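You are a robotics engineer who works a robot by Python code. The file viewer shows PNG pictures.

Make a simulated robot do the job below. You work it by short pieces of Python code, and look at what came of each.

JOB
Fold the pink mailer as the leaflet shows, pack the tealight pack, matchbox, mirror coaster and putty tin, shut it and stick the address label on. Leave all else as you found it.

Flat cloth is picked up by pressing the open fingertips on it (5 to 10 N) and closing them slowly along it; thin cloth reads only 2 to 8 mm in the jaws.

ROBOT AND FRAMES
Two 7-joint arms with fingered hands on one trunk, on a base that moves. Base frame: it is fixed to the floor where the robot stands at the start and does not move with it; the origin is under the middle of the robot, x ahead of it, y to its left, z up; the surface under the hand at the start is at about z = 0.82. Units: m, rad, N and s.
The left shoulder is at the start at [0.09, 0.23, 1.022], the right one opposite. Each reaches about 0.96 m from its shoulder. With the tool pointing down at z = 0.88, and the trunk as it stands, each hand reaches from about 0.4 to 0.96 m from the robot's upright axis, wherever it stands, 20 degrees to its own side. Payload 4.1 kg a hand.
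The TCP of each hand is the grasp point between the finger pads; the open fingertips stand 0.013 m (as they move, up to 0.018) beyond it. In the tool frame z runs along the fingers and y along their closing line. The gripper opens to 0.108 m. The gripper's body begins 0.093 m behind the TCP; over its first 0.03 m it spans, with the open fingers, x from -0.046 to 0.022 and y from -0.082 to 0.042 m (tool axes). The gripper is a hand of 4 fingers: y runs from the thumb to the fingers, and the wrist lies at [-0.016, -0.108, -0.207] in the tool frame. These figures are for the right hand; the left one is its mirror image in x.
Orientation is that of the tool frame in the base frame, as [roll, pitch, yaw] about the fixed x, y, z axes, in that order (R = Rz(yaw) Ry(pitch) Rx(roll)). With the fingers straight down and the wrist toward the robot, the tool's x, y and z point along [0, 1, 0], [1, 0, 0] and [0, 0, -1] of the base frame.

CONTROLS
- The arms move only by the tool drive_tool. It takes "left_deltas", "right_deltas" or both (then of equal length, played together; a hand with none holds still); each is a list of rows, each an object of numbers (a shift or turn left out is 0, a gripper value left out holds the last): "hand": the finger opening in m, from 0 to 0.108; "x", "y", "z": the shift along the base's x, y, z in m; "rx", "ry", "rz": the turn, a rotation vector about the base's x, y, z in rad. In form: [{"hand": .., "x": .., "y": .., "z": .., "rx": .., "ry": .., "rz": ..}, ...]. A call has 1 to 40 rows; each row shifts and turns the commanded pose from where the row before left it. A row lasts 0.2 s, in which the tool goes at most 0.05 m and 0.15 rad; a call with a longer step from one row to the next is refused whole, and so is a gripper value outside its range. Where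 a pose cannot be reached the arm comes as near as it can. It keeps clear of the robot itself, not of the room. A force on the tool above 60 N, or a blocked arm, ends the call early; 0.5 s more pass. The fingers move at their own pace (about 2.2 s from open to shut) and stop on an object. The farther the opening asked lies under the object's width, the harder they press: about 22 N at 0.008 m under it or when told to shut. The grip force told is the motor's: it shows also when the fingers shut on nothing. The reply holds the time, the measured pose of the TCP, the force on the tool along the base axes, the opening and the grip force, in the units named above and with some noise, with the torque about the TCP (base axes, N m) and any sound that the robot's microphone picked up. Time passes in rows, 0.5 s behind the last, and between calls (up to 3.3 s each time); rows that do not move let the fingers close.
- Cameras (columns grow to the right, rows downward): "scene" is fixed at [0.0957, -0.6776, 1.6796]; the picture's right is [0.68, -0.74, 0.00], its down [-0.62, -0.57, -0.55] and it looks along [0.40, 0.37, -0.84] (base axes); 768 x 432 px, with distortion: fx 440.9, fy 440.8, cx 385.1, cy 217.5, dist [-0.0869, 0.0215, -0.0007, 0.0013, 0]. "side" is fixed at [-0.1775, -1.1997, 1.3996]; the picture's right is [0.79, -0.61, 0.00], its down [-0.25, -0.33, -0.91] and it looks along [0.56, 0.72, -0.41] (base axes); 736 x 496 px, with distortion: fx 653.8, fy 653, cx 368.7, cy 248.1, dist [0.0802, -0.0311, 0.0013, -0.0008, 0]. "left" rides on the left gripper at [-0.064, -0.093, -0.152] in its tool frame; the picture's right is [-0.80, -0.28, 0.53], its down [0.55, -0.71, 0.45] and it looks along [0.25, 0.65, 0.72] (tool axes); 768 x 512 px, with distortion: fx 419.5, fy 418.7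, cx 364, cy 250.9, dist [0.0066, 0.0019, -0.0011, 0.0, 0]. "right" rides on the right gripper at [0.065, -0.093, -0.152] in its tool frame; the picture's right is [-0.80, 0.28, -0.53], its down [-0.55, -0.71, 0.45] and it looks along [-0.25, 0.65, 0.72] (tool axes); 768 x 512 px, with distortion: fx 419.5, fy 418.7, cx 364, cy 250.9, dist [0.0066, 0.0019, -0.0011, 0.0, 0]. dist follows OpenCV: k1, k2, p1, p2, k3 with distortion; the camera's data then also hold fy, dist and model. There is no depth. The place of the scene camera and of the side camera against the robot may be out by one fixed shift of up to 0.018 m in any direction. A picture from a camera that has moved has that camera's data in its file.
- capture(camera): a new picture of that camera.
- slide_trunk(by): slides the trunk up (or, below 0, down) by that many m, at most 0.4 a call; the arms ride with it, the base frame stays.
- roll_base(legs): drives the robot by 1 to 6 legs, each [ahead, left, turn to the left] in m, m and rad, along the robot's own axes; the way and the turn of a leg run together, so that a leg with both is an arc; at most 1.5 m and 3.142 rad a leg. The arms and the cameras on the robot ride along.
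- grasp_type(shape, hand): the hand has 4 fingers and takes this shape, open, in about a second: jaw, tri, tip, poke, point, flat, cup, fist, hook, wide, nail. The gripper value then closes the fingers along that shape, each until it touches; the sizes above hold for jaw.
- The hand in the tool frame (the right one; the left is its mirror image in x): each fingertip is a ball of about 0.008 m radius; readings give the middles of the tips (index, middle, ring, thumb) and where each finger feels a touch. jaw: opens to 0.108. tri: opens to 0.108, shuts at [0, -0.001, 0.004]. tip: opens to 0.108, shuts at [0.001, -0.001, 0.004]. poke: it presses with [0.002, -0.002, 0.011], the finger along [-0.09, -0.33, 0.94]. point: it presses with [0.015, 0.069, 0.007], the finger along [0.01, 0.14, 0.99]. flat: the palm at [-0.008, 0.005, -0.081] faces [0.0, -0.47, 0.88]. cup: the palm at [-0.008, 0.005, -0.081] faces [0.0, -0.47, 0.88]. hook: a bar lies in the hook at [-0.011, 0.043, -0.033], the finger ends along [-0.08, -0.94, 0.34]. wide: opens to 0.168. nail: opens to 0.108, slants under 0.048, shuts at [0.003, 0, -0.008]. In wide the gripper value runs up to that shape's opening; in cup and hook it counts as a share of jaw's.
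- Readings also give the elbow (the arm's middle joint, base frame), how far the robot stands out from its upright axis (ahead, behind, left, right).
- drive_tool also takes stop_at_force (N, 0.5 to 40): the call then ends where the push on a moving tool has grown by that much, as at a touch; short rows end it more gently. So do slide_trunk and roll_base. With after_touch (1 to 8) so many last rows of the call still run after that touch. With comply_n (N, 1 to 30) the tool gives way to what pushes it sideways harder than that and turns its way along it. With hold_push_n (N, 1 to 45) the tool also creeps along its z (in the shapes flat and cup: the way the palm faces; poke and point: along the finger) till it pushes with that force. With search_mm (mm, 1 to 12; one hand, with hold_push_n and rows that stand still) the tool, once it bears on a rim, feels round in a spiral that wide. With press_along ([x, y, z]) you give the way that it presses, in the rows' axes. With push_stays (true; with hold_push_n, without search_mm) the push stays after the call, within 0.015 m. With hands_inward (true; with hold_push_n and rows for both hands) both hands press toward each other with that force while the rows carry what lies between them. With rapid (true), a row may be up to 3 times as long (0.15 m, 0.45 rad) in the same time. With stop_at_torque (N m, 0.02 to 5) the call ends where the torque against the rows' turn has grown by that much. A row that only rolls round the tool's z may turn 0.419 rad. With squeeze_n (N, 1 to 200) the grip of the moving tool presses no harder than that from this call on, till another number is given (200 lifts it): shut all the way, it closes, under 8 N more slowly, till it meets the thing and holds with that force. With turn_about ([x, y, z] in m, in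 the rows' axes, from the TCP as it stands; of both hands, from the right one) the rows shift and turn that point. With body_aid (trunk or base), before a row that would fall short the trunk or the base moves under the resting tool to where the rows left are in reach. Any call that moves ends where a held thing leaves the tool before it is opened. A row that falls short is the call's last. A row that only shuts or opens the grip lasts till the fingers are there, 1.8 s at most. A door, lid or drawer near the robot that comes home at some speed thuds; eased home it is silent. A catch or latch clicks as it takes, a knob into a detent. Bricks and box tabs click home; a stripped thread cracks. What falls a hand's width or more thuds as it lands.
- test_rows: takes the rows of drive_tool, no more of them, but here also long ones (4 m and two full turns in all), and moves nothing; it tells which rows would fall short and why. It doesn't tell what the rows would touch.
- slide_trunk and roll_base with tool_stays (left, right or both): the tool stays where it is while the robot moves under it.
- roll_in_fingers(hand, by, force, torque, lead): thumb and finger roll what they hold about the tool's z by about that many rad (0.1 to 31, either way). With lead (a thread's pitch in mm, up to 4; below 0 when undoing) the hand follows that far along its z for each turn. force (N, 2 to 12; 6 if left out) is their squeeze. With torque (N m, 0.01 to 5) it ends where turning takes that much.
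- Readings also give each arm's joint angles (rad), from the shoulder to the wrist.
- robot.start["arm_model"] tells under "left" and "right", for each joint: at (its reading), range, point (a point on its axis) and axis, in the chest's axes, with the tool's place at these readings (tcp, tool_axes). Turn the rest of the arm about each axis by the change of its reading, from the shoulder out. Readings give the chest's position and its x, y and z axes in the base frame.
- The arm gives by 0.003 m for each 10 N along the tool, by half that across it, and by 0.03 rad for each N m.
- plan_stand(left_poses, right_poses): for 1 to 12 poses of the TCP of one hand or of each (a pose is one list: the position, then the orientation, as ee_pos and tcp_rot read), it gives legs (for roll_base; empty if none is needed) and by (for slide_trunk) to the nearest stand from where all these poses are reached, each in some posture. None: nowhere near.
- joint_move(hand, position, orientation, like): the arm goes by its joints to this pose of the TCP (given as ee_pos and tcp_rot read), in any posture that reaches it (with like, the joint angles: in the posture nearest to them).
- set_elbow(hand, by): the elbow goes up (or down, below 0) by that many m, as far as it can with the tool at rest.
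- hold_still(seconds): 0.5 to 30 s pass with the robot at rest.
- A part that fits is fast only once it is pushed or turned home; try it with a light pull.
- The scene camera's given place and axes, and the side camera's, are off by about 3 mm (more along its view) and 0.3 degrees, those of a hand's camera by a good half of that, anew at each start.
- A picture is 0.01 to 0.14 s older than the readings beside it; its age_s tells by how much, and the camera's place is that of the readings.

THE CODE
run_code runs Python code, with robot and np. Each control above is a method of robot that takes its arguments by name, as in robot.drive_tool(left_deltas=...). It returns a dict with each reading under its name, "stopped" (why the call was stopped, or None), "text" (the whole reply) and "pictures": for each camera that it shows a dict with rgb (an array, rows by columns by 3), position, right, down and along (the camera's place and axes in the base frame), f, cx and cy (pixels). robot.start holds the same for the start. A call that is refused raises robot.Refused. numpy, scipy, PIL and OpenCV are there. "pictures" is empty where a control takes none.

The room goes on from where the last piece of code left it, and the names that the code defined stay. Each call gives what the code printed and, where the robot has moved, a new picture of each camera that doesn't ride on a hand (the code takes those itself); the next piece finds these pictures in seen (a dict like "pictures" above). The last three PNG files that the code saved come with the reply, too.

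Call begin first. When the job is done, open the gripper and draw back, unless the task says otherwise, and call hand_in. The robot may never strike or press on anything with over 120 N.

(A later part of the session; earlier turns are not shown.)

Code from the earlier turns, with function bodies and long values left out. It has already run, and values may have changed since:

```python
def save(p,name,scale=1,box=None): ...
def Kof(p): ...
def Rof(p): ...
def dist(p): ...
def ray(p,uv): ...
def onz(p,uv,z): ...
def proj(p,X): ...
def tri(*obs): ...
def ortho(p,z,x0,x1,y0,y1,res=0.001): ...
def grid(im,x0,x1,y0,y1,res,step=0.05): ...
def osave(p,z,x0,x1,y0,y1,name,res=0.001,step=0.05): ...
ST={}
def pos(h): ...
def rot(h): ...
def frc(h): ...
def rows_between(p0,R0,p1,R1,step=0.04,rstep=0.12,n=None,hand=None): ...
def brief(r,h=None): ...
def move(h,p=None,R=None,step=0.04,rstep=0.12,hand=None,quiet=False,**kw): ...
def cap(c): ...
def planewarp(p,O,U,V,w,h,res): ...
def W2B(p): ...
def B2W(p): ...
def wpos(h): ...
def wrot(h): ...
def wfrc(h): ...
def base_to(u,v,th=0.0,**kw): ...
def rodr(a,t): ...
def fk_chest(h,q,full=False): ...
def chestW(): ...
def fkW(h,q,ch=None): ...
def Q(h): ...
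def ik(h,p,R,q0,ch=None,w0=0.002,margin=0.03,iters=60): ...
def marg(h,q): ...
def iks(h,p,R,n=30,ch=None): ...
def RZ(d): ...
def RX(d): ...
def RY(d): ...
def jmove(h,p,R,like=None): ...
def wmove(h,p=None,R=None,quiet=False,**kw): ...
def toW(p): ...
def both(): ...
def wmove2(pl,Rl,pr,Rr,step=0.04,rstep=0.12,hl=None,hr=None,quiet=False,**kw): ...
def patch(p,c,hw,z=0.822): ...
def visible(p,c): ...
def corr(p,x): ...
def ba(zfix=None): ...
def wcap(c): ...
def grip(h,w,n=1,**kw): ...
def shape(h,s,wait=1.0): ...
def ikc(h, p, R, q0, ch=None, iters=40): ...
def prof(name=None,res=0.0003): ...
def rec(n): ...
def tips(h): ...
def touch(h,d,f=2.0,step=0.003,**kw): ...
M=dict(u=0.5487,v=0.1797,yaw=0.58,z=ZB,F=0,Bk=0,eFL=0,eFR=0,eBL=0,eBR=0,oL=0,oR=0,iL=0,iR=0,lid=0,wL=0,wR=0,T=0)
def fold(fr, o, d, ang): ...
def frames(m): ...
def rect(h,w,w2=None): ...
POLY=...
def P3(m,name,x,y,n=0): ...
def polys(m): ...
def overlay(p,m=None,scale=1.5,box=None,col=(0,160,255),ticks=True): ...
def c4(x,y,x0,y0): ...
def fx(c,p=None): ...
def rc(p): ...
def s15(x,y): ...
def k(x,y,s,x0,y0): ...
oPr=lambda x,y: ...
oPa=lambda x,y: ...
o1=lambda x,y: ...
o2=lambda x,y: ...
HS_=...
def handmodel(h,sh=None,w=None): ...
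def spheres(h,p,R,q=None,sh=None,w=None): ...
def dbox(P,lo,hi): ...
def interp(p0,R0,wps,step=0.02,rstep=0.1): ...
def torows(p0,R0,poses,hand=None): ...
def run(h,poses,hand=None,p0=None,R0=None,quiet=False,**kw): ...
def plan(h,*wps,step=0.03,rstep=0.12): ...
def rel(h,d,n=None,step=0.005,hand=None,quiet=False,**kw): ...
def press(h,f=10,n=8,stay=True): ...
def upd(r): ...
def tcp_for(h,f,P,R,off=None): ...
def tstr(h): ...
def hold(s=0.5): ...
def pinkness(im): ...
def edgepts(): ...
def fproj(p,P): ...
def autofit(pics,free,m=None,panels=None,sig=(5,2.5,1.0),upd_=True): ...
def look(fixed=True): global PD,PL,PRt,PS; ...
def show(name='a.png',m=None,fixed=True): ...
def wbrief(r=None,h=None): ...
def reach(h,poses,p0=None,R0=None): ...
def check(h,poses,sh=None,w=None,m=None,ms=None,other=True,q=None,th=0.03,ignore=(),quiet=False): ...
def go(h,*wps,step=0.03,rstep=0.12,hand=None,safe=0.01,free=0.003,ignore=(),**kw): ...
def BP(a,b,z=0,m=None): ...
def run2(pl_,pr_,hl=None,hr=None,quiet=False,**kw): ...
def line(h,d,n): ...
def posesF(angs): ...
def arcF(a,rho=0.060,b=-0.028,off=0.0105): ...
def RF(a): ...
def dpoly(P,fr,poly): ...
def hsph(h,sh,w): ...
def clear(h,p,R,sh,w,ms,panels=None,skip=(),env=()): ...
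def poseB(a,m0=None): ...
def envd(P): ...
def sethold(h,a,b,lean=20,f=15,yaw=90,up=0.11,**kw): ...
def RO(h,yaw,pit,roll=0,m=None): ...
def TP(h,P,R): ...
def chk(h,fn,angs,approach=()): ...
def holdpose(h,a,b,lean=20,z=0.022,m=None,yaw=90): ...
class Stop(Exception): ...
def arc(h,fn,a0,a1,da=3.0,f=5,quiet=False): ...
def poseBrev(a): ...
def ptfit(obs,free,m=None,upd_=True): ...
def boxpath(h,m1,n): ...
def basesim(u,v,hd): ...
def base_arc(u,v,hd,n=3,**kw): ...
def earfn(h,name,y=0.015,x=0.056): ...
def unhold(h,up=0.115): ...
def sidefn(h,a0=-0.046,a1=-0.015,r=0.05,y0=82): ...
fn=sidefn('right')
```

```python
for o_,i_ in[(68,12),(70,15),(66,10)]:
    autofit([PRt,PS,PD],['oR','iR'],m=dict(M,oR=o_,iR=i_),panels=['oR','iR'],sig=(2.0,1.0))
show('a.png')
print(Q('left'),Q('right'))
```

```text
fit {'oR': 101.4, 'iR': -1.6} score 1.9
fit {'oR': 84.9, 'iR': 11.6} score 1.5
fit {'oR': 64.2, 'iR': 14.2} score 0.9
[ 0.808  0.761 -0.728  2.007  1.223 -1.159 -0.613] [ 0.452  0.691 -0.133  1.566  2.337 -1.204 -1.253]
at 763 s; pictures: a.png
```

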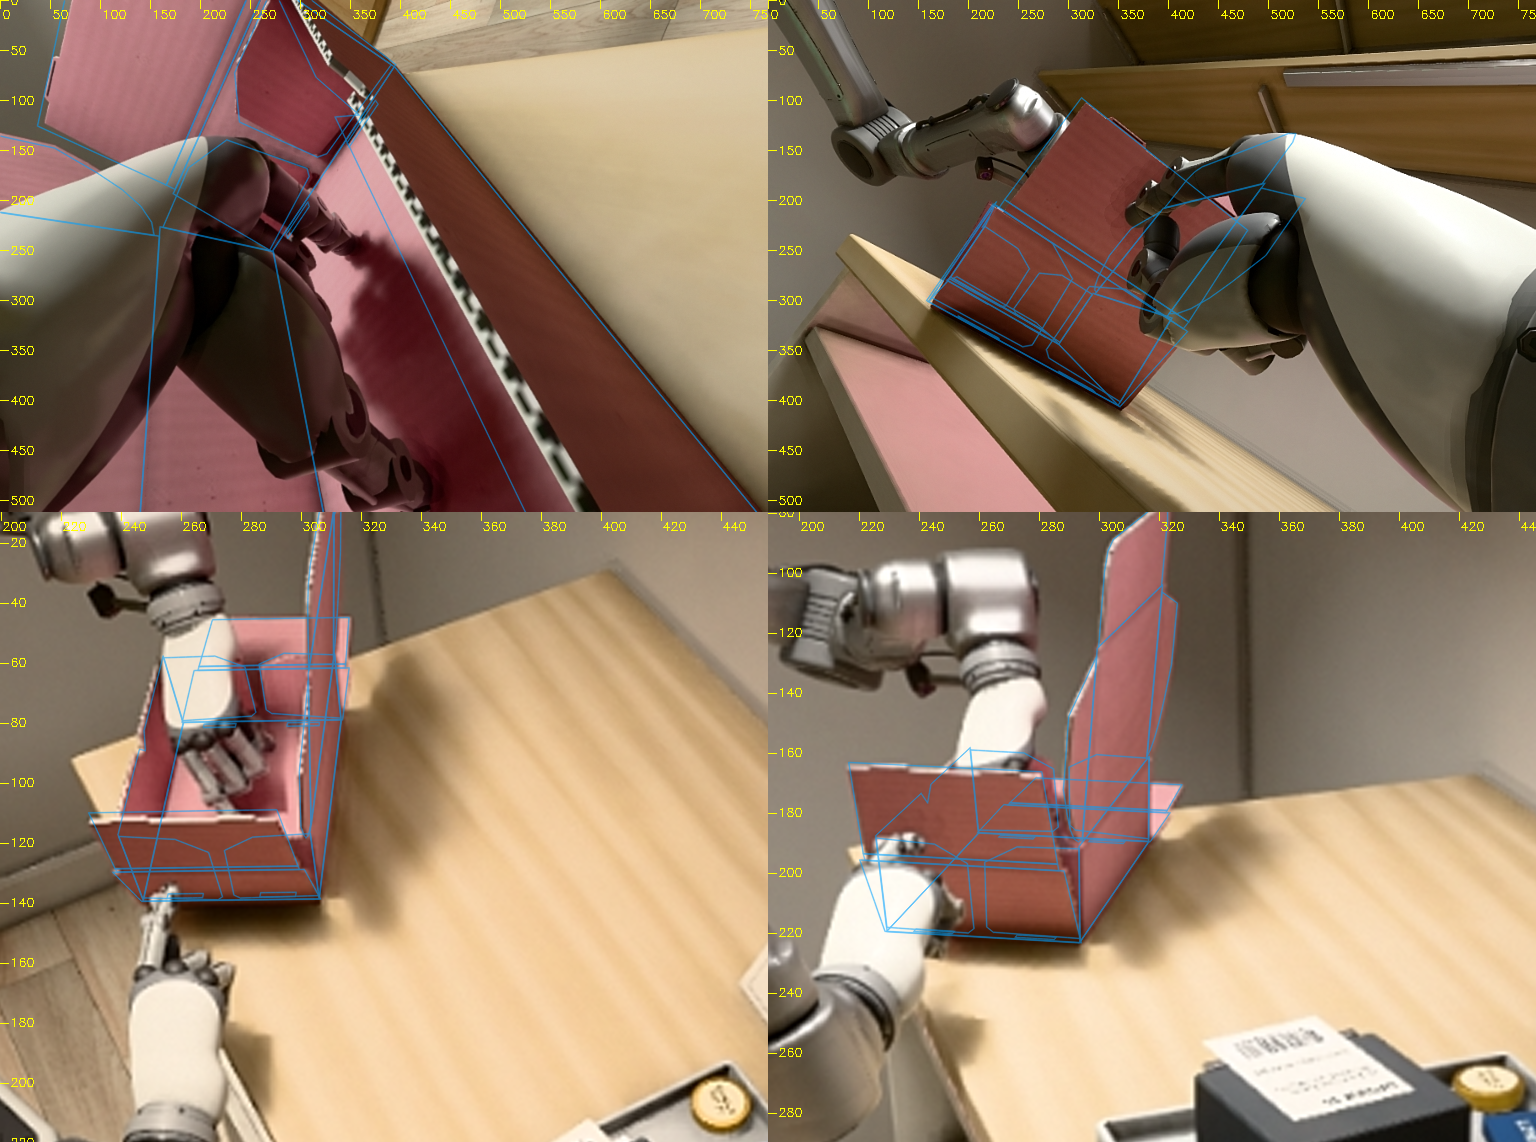

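```python
M.update(oR=63,iR=12)
go('right',(wpos('right')+wrot('right').apply([0,0,-0.03]),None))
unhold('left')
print(HS_.keys())
ms=[dict(M,oL=90,iL=i) for i in range(0,181,15)]
for yaw in(0,15,30,45,60):
  for w in (0.07,0.09):
    for b in(-0.035,-0.05):
        p,R=holdpose('right',0,b,0,z=0.008,yaw=yaw)
        q,e=ik('right',p,R,Q('right'),margin=0.0)
        print(yaw,w,b,'sweep',clear('right',p,R,'tip',w,ms,panels=['iL']),'rest',clear('right',p,R,'tip',w,[M],panels=[k for k in POLY if k not in('base',)]),round(e,4),round(marg('right',q),2))
```

```text
chk right n 1 jm 0.49  
R p [0.3696 0.0698 0.885 ] y [0.26 0.42 0.87] z [ 0.45  0.74 -0.5 ] F [-0.5 -0.1  1. ] w 0.0 q [ 0.44  0.73 -0.09  1.57  2.37 -1.24 -1.23] touch []
  chk left n 3 jm 0.33  
L p [0.4767 0.3353 0.9289] y [-0.49 -0.87  0.03] z [ 0.29 -0.19 -0.94] F [-0.7 -0.1  0.1] w 0.1054 q [ 0.9   0.86 -0.62  2.19  1.36 -1.26 -0.44] touch []
dict_keys(['jaw', 'tip', 'nail', 'poke', 'point', 'flat', 'wide'])
0 0.07 -0.035 sweep (np.float64(0.025392868567767332), 'iL', 'cam') rest (np.float64(0.017108455748524466), 'F', 'thumb1') 0.1023 0.0
0 0.07 -0.05 sweep (np.float64(0.0354797923233946), 'iL', 'cam') rest (np.float64(0.017108455748524452), 'F', 'thumb1') 0.1122 0.0
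0 0.09 -0.035 sweep (np.float64(0.025392868567767332), 'iL', 'cam') rest (np.float64(0.013201284704612294), 'F', 'thumb2') 0.1023 0.0
0 0.09 -0.05 sweep (np.float64(0.0354797923233946), 'iL', 'cam') rest (np.float64(0.013201284704612284), 'F', 'thumb2') 0.1122 0.0
15 0.07 -0.035 sweep (np.float64(0.04344812609836651), 'iL', 'idx0') rest (np.float64(0.01796222546179388), 'F', 'thumb1') 0.0 0.24
15 0.07 -0.05 sweep (np.float64(0.05838659395476362), 'iL', 'idx0') rest (np.float64(0.017962225461793865), 'F', 'thumb1') 0.0002 0.25
15 0.09 -0.035 sweep (np.float64(0.043356276333439296), 'iL', 'idx0') rest (np.float64(0.015624368155256817), 'F', 'thumb1') 0.0 0.24
15 0.09 -0.05 sweep (np.float64(0.05829300480364521), 'iL', 'idx0') rest (np.float64(0.015624368155256807), 'F', 'thumb1') 0.0002 0.25
30 0.07 -0.035 sweep (np.float64(0.0366203085665722), 'iL', 'idx0') rest (np.float64(0.021970227979668806), 'F', 'thumb0') 0.0 0.43
30 0.07 -0.05 sweep (np.float64(0.05162030856657226), 'iL', 'idx0') rest (np.float64(0.021970227979668792), 'F', 'thumb0') 0.0002 0.44
30 0.09 -0.035 sweep (np.float64(0.036236342294084324), 'iL', 'idx0') rest (np.float64(0.020047424525516177), 'F', 'thumb1') 0.0 0.43
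30 0.09 -0.05 sweep (np.float64(0.051236342294084324), 'iL', 'idx0') rest (np.float64(0.02004742452551617), 'F', 'thumb1') 0.0002 0.44
45 0.07 -0.035 sweep (np.float64(0.03128789512069436), 'iL', 'idx0') rest (np.float64(0.026585620492243354), 'iR', 'wrist') 0.0002 0.58
45 0.07 -0.05 sweep (np.float64(0.046196963789617664), 'iL', 'idx0') rest (np.float64(0.01814761857167977), 'iR', 'wrist') 0.0001 0.56
45 0.09 -0.035 sweep (np.float64(0.03021616023641633), 'iL', 'idx0') rest (np.float64(0.026585620492243354), 'iR', 'wrist') 0.0002 0.58
45 0.09 -0.05 sweep (np.float64(0.045124536845270846), 'iL', 'idx0') rest (np.float64(0.01814761857167977), 'iR', 'wrist') 0.0001 0.56
60 0.07 -0.035 sweep (np.float64(0.02714105141990917), 'iL', 'idx0') rest (np.float64(0.018558776404289608), 'iR', 'wrist') 0.0001 0.61
60 0.07 -0.05 sweep (np.float64(0.04202047041891788), 'iL', 'idx0') rest (np.float64(0.012308404364368995), 'iR', 'wrist') 0.0 0.59
60 0.09 -0.035 sweep (np.float64(0.025262257283760636), 'iL', 'idx0') rest (np.float64(0.018558776404289608), 'iR', 'wrist') 0.0001 0.61
60 0.09 -0.05 sweep (np.float64(0.039985800327428524), 'iL', 'idx0') rest (np.float64(0.01148395783032012), 'eFR', 'thumb2') 0.0 0.59
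at 769 s; pictures: scene, side
```

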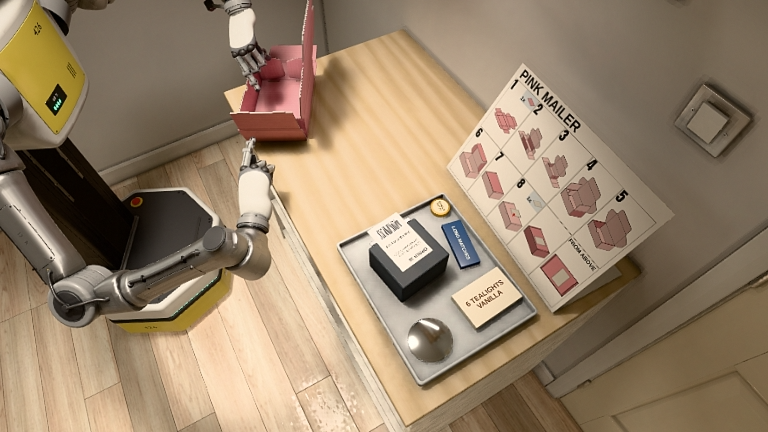

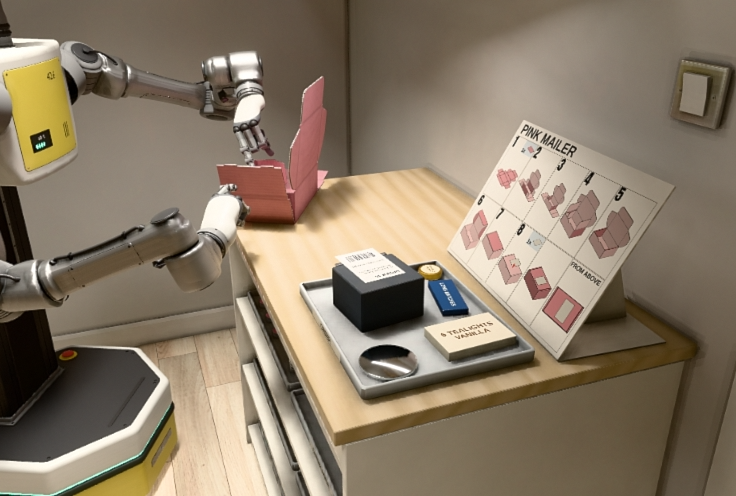

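```python
go('left',(wpos('left')+[0,0,0.05],None),(BP(-0.03,0.25,0.17),RO('left',85,25)))
shape('left','point',0)
p,R=holdpose('right',0,-0.035,0,yaw=38)
go('right',(wpos('right')+[-0.01,-0.02,0.06],None),(BP(-0.05,-0.25,0.2),RO('right',60,25)))
shape('right','tip',0);grip('right',0.108)
go('right',(p+[0,0,0.18],R))
look();autofit([PL,PRt,PS,PD],['u','v','yaw'],panels=['base','F','Bk','lid','oL','iL','T','wL','wR'],sig=(2.5,1.0));show('a.png')
```

```text
chk left n 10 jm 0.34  
L p [0.596  0.5351 0.9918] y [-0.37 -0.83  0.42] z [-0.17 -0.38 -0.91] F [0.1 0.3 0.4] w 0.1054 q [ 0.75  1.09 -0.16  1.57  2.19 -1.55 -0.91] touch []
  chk right n 10 jm 0.18  
R p [0.3339 0.104  1.0221] y [0.77 0.47 0.42] z [ 0.36  0.22 -0.91] F [ 0.5  0.1 -0.5] w 0.0 q [ 0.76  1.39 -0.52  2.35  1.52 -0.68  0.17] touch []
  chk right n 8 jm 0.17  
R p [0.4842 0.2724 1.0278] y [0.99 0.16 0.01] z [ 0.01  0.   -1.  ] F [ 0.6 -0.4 -0.4] w 0.0989 q [ 1.42  0.67 -0.97  1.99  1.11 -1.45  0.96] touch []
fit {'u': 0.501, 'v': 0.3006, 'yaw': -28.9} score 88.4
at 781 s; pictures: scene, side, a.png
```

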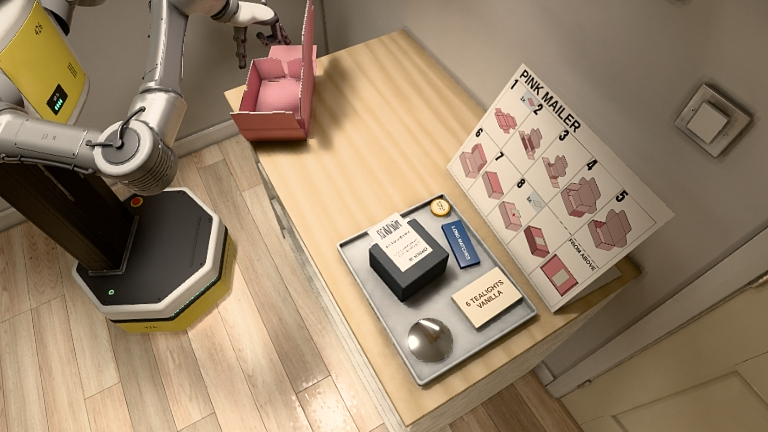

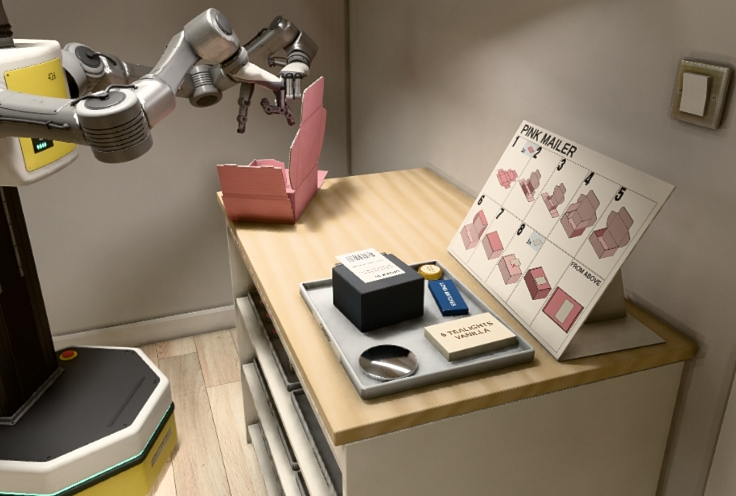

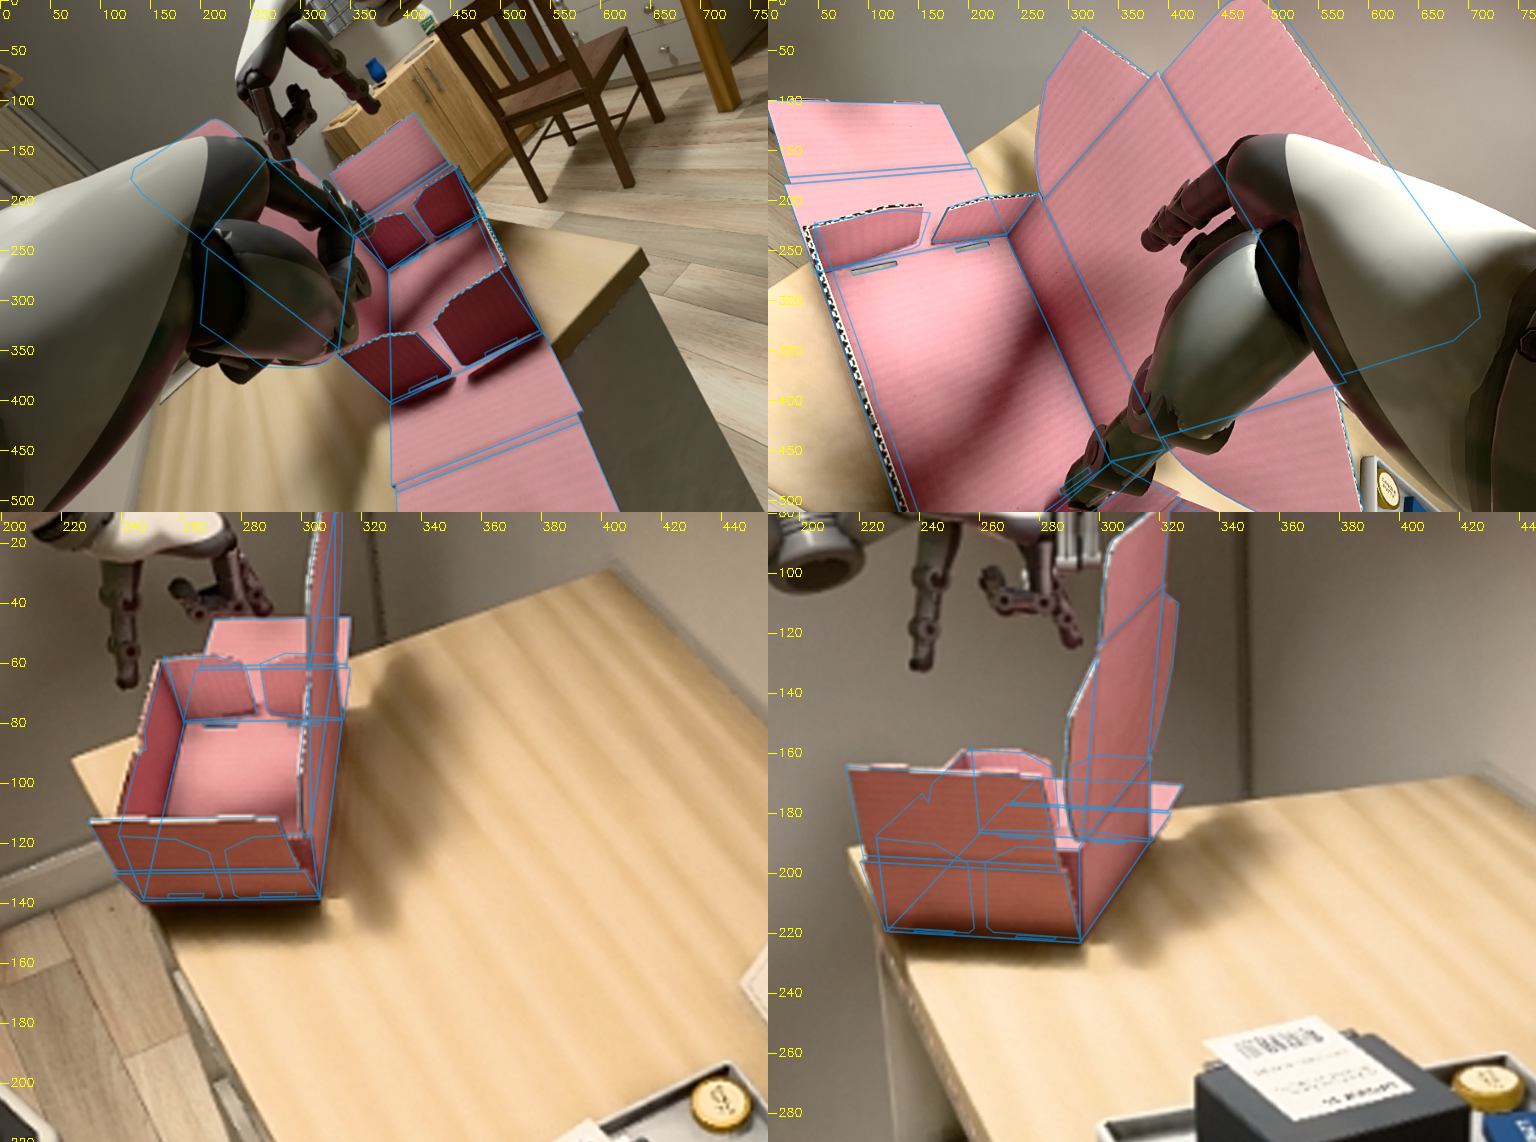

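```python
autofit([PL,PRt],['F','Bk','lid'],panels=['F','Bk','lid','T','wL','wR','eFL','eBL'],sig=(2.0,1.0))
sethold('right',0,-0.035,lean=0,f=20,yaw=38,up=0.11)
fn=sidefn('left')
p0,R0=fn(0)[:2];out=BP(0,1)-BP(0,0)
appr=[(p0+out*0.075+[0,0,0.10],RO('left',82,45)),(p0+out*0.075+[0,0,-0.02],R0),(p0+[0,0,-0.02],R0)]
print(chk('left',fn,np.arange(0,113,4),appr))
```

```text
fit {'F': 86.9, 'Bk': 88.9, 'lid': -6.4} score 30.9
  chk right n 7 jm 0.50  base:11(thumbTIP@6) table:14(thumbTIP@6) iR:19(fore@6) Bk:24(idxTIP@6) F:26(thumb1@6) lid:26(idxTIP@4)
R p [0.4835 0.272  0.844 ] y [0.99 0.16 0.01] z [ 0.01 -0.   -1.  ] F [-0.8  0.4  1.2] w 0.0989 q [ 1.14  0.62 -1.16  1.98  0.75 -1.27  0.98] touch []
R p [0.4864 0.2711 0.8305] y [0.99 0.16 0.01] z [ 0.01 -0.   -1.  ] F [-0.3 -0.3 20.1] w 0.0976 q [ 1.12  0.6  -1.17  1.96  0.73 -1.25  0.97] touch [0, 3]
[[0.5449, 0.2801, 0.8281], [0.4246, 0.2533, 0.8286]]
  chk left n 13 jm 0.00 IKFAIL[7, 8, 9, 10, 11, 12] iL:21(idxTIP@11)
  chk left n 29 jm 0.00 IKFAIL[0] iL:1(idxTIP@23)
  REACH: left hand would fall short: row 8, 9, 10 (row 8: joint 6 at its end (1 is at the shoulder); short by 0.007 m and 0.035 rad; another posture of the arm reaches the last pose; with body_aid the robot looks for a place from which the rows are in reach)
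False
at 790 s; pictures: scene, side
```

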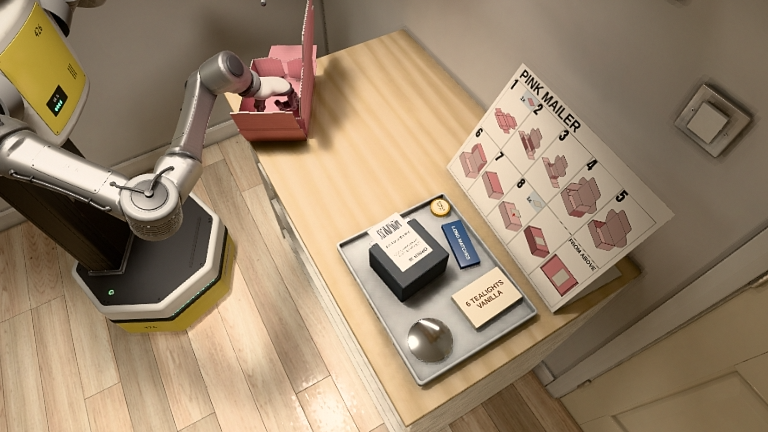

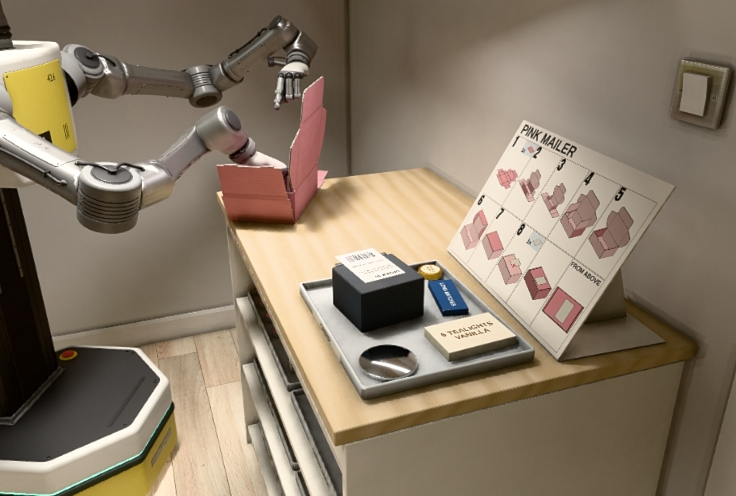

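```python
for y0 in(70,60,50,40):
    fn=sidefn('left',y0=y0,a0=-0.03)
    p0,R0=fn(0)[:2]
    appr=[(p0+out*0.06+[0,0,0.10],RO('left',y0,45)),(p0+out*0.06+[0,0,-0.015],R0),(p0+[0,0,-0.015],R0)]
    print(y0,chk('left',fn,np.arange(0,113,4),appr))
```

```text
chk left n 12 jm 0.00 IKFAIL[9] iL:16(idxTIP@11)
  chk left n 29 jm 0.18  iL:1(idxTIP@23)
  REACH: left hand would fall short: row 10 (row 10: joint 6 at its end (1 is at the shoulder); short by 0.018 m and 0.07 rad; another posture of the arm reaches the last pose; with body_aid the robot looks for a place from which the rows are in reach)
70 False
  chk left n 12 jm 0.30  iL:16(idxTIP@11)
  chk left n 29 jm 0.33  iL:1(idxTIP@23)
60 True
  chk left n 12 jm 0.49  iL:16(idx1@11)
  chk left n 29 jm 0.32  iL:1(idxTIP@23)
50 True
  chk left n 14 jm 0.53  iL:16(idx1@13)
  chk left n 29 jm 0.31  iL:1(idx1@0)
40 True
at 793 s; pictures: scene, side
```

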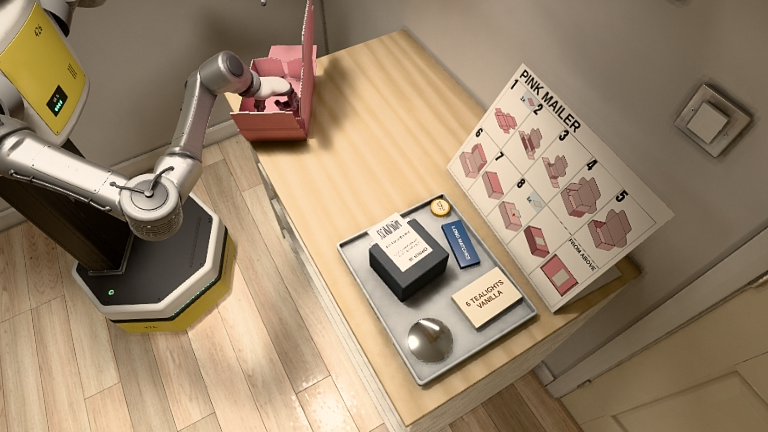

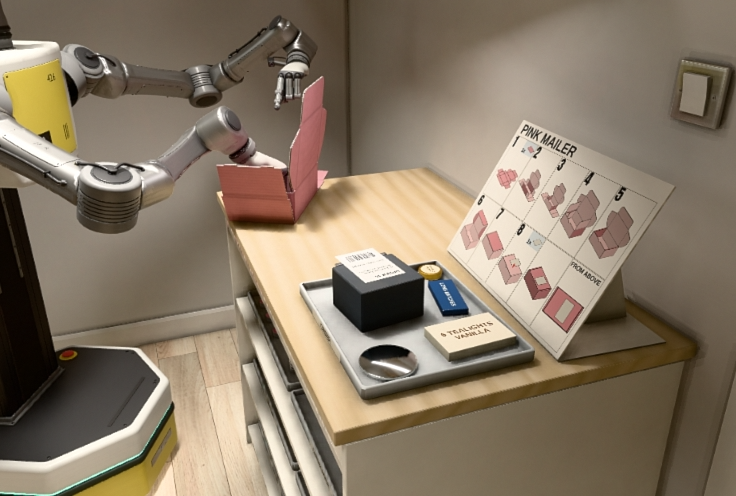

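```python
fn=sidefn('left',y0=55,a0=-0.03);p0,R0=fn(0)[:2]
appr=[(p0+out*0.06+[0,0,0.10],RO('left',55,45)),(p0+out*0.06+[0,0,-0.018],R0),(p0+[0,0,-0.018],R0)]
go('left',*appr)
run('left',plan('left',(p0,R0),step=0.005),stop_at_force=4)
arc('left',fn,0,50,da=2.5,f=5)
M.update(oL=50,iL=12);look();show('a.png')
```

```text
chk left n 12 jm 0.44  iL:19(idxTIP@11)
L p [0.6123 0.5577 0.7299] y [ 0.03 -0.31  0.95] z [ 0.1  -0.95 -0.31] F [0.8 0.2 0. ] w 0.0001 q [ 0.25  0.56  0.26  1.12  2.37 -1.41 -1.66] touch []
L p [0.6095 0.5583 0.7488] y [ 0.03 -0.31  0.95] z [ 0.1  -0.95 -0.31] F [-0.6  0.  -0.5] w 0.0001 q [ 0.22  0.57  0.26  1.2   2.38 -1.37 -1.62] touch []
50 [0.5878 0.4897 0.9275] F [-0.6  0.8 -0.5] other [ 0.7 -0.5 20.3] [0.4864 0.2713 0.8309] [[-0.0194, 0.0736, 0.006], None, None, None]  []
at 807 s; pictures: scene, side, a.png
```

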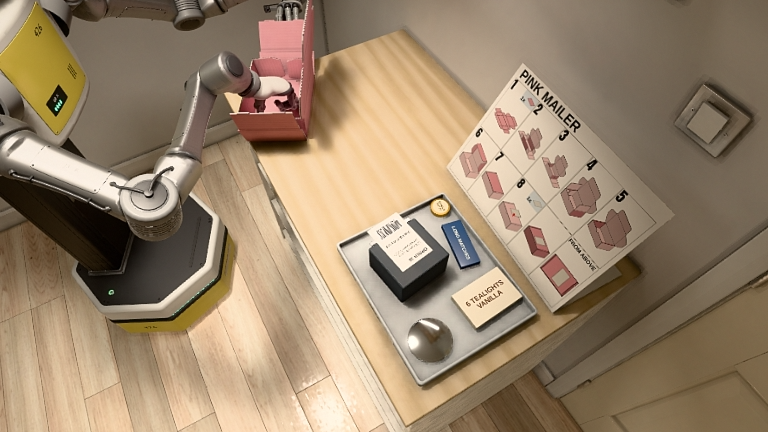

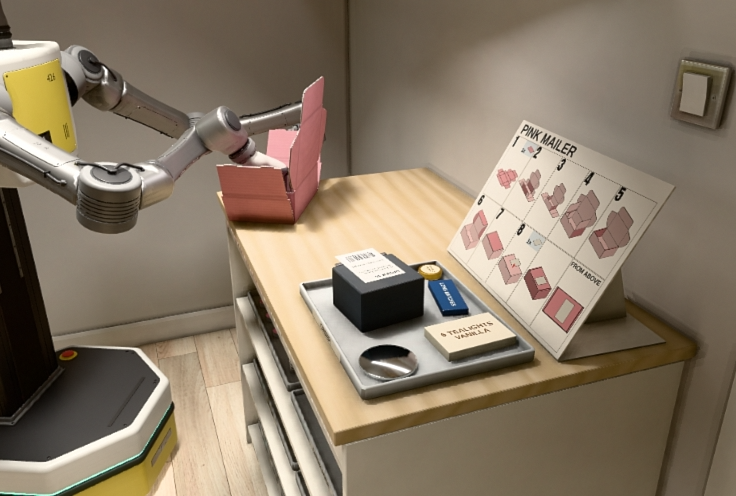

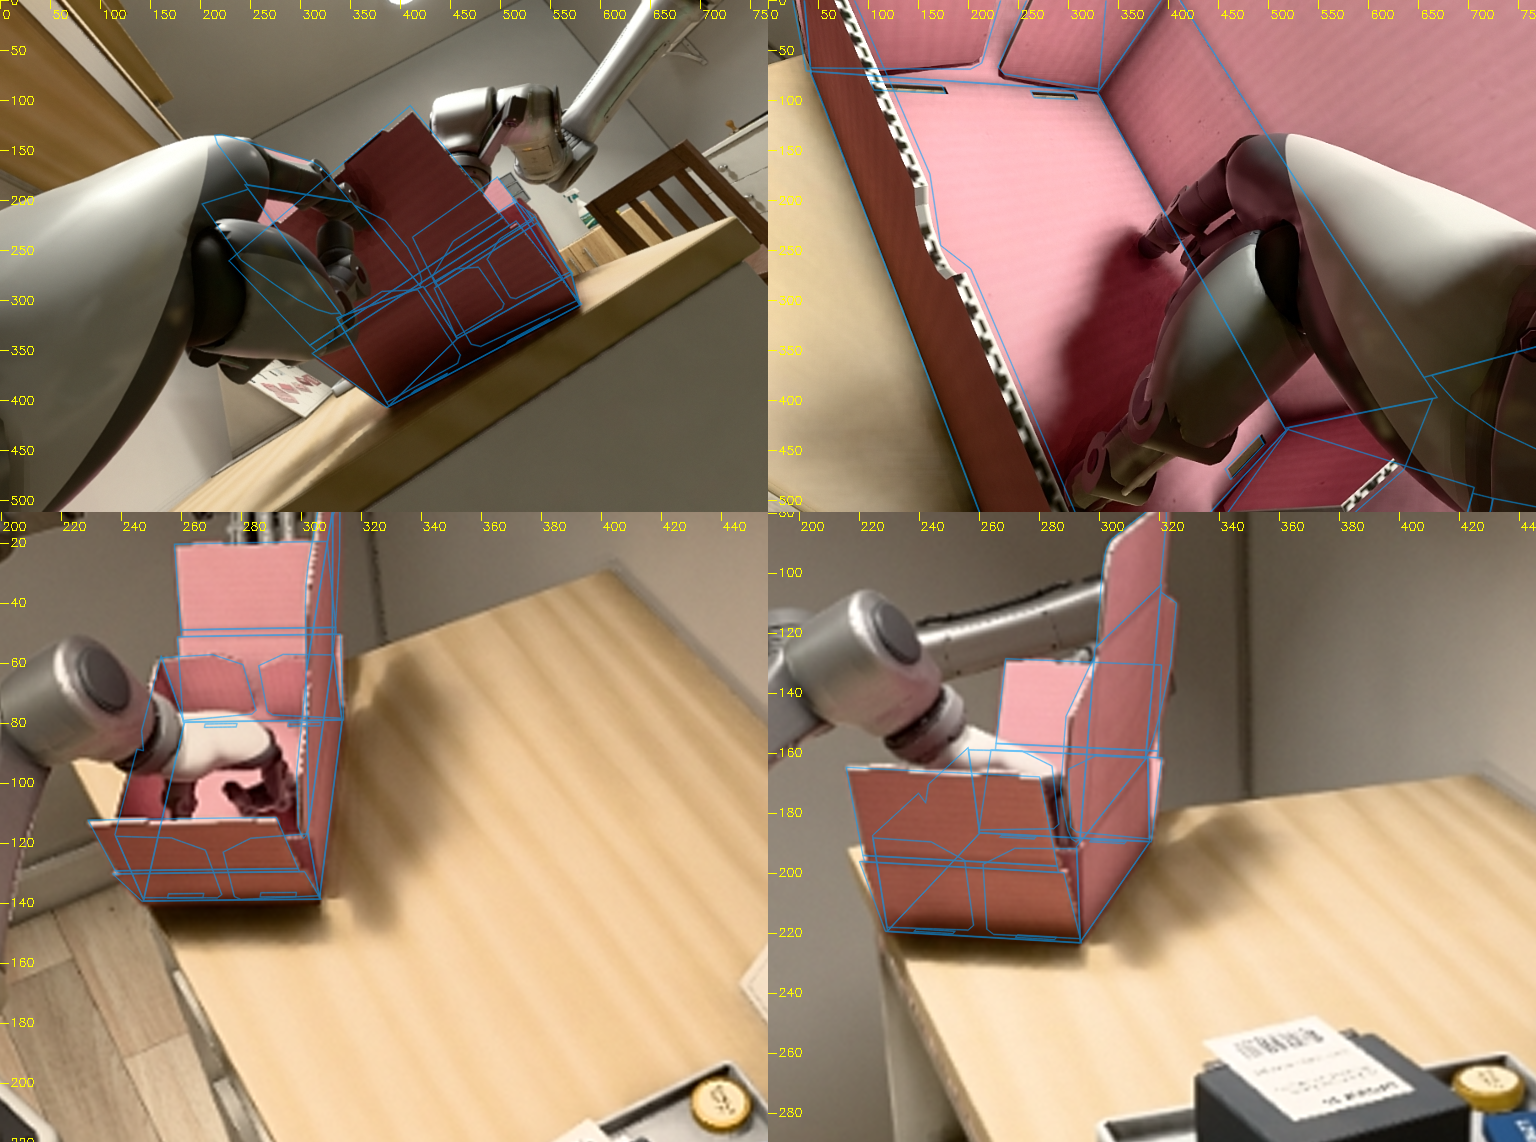

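```python
arc('left',fn,50,110,da=2.5,f=5)
M.update(oL=87,iL=34);look();autofit([PL,PS,PD],['oL','iL'],panels=['oL','iL'],sig=(1.5,1.0));show('a.png')
```

```text
110 [0.5369 0.3933 0.9551] F [ 0.9  0.7 -0.1] other [ 0.8 -0.3 20.2] [0.4866 0.2711 0.831 ] [[-0.015, 0.0759, 0.005], None, None, None]  []
fit {'oL': 91.2, 'iL': 25.6} score 10.4
at 816 s; pictures: scene, side, a.png
```

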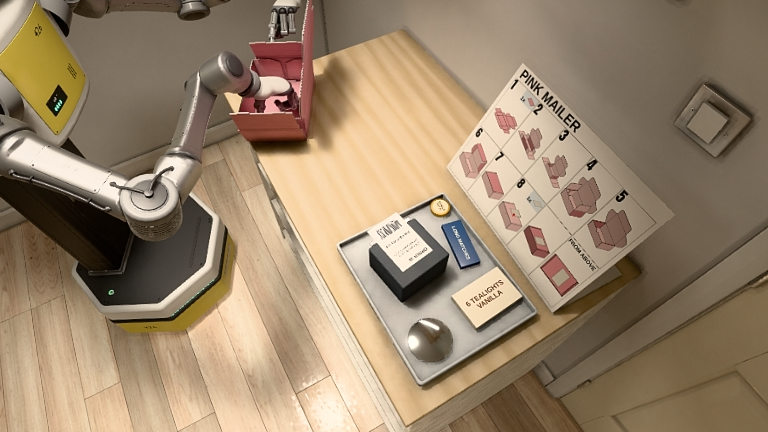

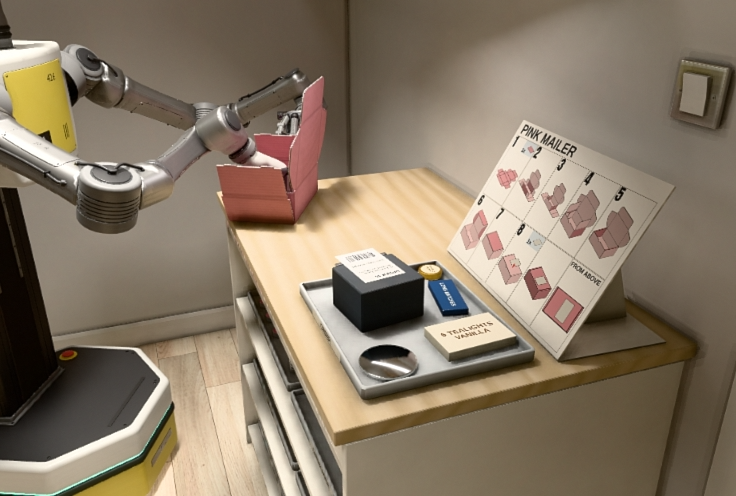

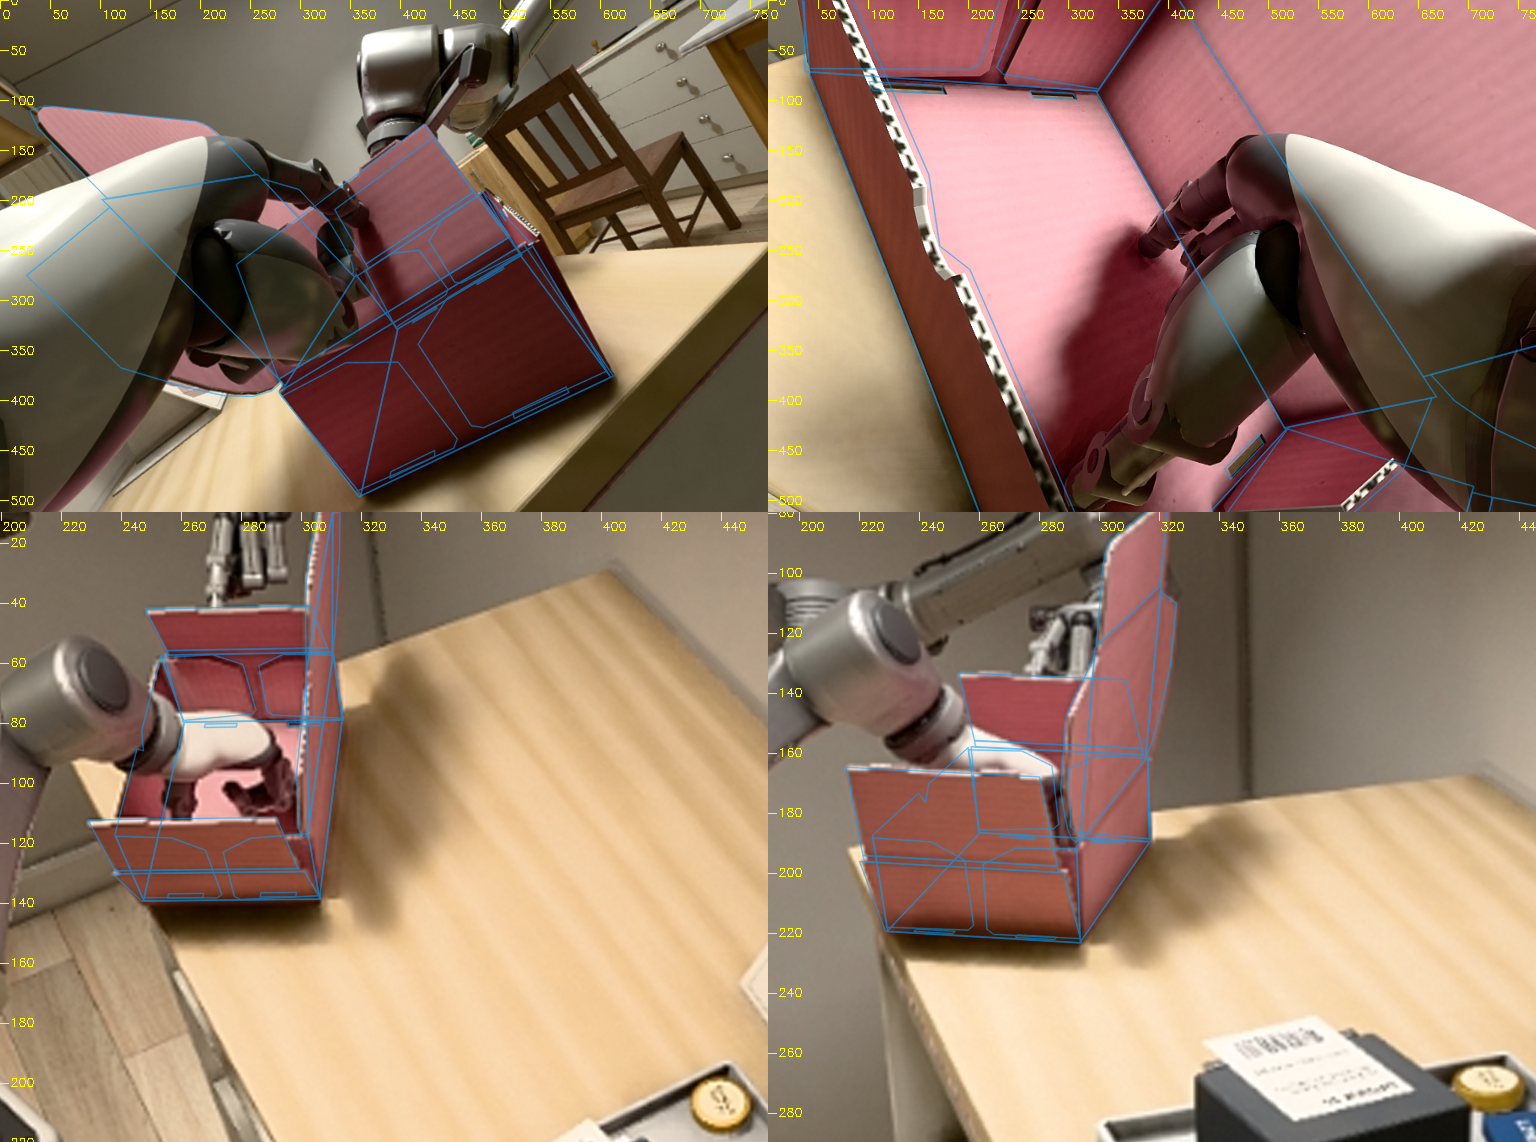

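```python
arc('left',fn,110,50,da=3,f=0)
M.update(oL=66,iL=10)
go('left',(wpos('left')+wrot('left').apply([0,0,-0.04]),None))
shape('left','jaw',0.5);grip('left',0.085)
look();autofit([PL,PS,PD],['oL','iL'],panels=['oL','iL'],sig=(1.5,1.0));show('a.png')
print(HS_['jaw']); print(tips('left'),ST['left_grip_width'])
```

```text
50 [0.5872 0.4878 0.9284] F [-1.2  0.1  0.5] other [ 1.5 -0.5 21.3] [0.4865 0.2709 0.8323] None  []
  chk left n 2 jm 0.31  
L p [0.6257 0.5468 0.8889] y [-0.19 -0.47  0.87] z [-0.31 -0.81 -0.5 ] F [-0.3  0.6 -0.3] w 0.1037 q [ 0.58  0.78  0.1   1.1   2.37 -1.68 -1.29] touch []
fit {'oL': 65.6, 'iL': 7.6} score 8.9
{0.108: [[(10, 48, -36), (9.5, 55, -10), (9, 61, 4)], [(-10, 58, -42), (-10, 62, -12), (-10, 62, 4)], [(-29, 62, -45), (-28, 63, -15), (-28, 62, 0)], [(2, -52, -55), (-4, -60, -19), (-7, -61, 2)]], 0.05: [[(10, 33, -34), (9, 33, -8), (9, 33, 4)], [(-10, 46, -37), (-10, 40, -10), (-10, 33, 4)], [(-28, 46, -38), (-27, 40, -13), (-27, 33, 0)], [(4, -45, -52), (0, -40, -17), (-3, -33, 3)]], 0.0: [[(10, 15, -34), (9, 9, -8), (9, 8, 4)], [(-10, 33, -33), (-10, 17, -10), (-10, 8, 4)], [(-28, 33, -36), (-27, 17, -13), (-27, 8, 0)], [(5, -35, -50), (3, -19, -17), (1, -9, 3)]]}
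[[0.6073 0.5219 0.9284]
 [0.6243 0.5161 0.9303]
 [0.6412 0.5141 0.9322]
 [0.6394 0.5658 0.843 ]] 0.0865
at 828 s; pictures: scene, side, a.png
```

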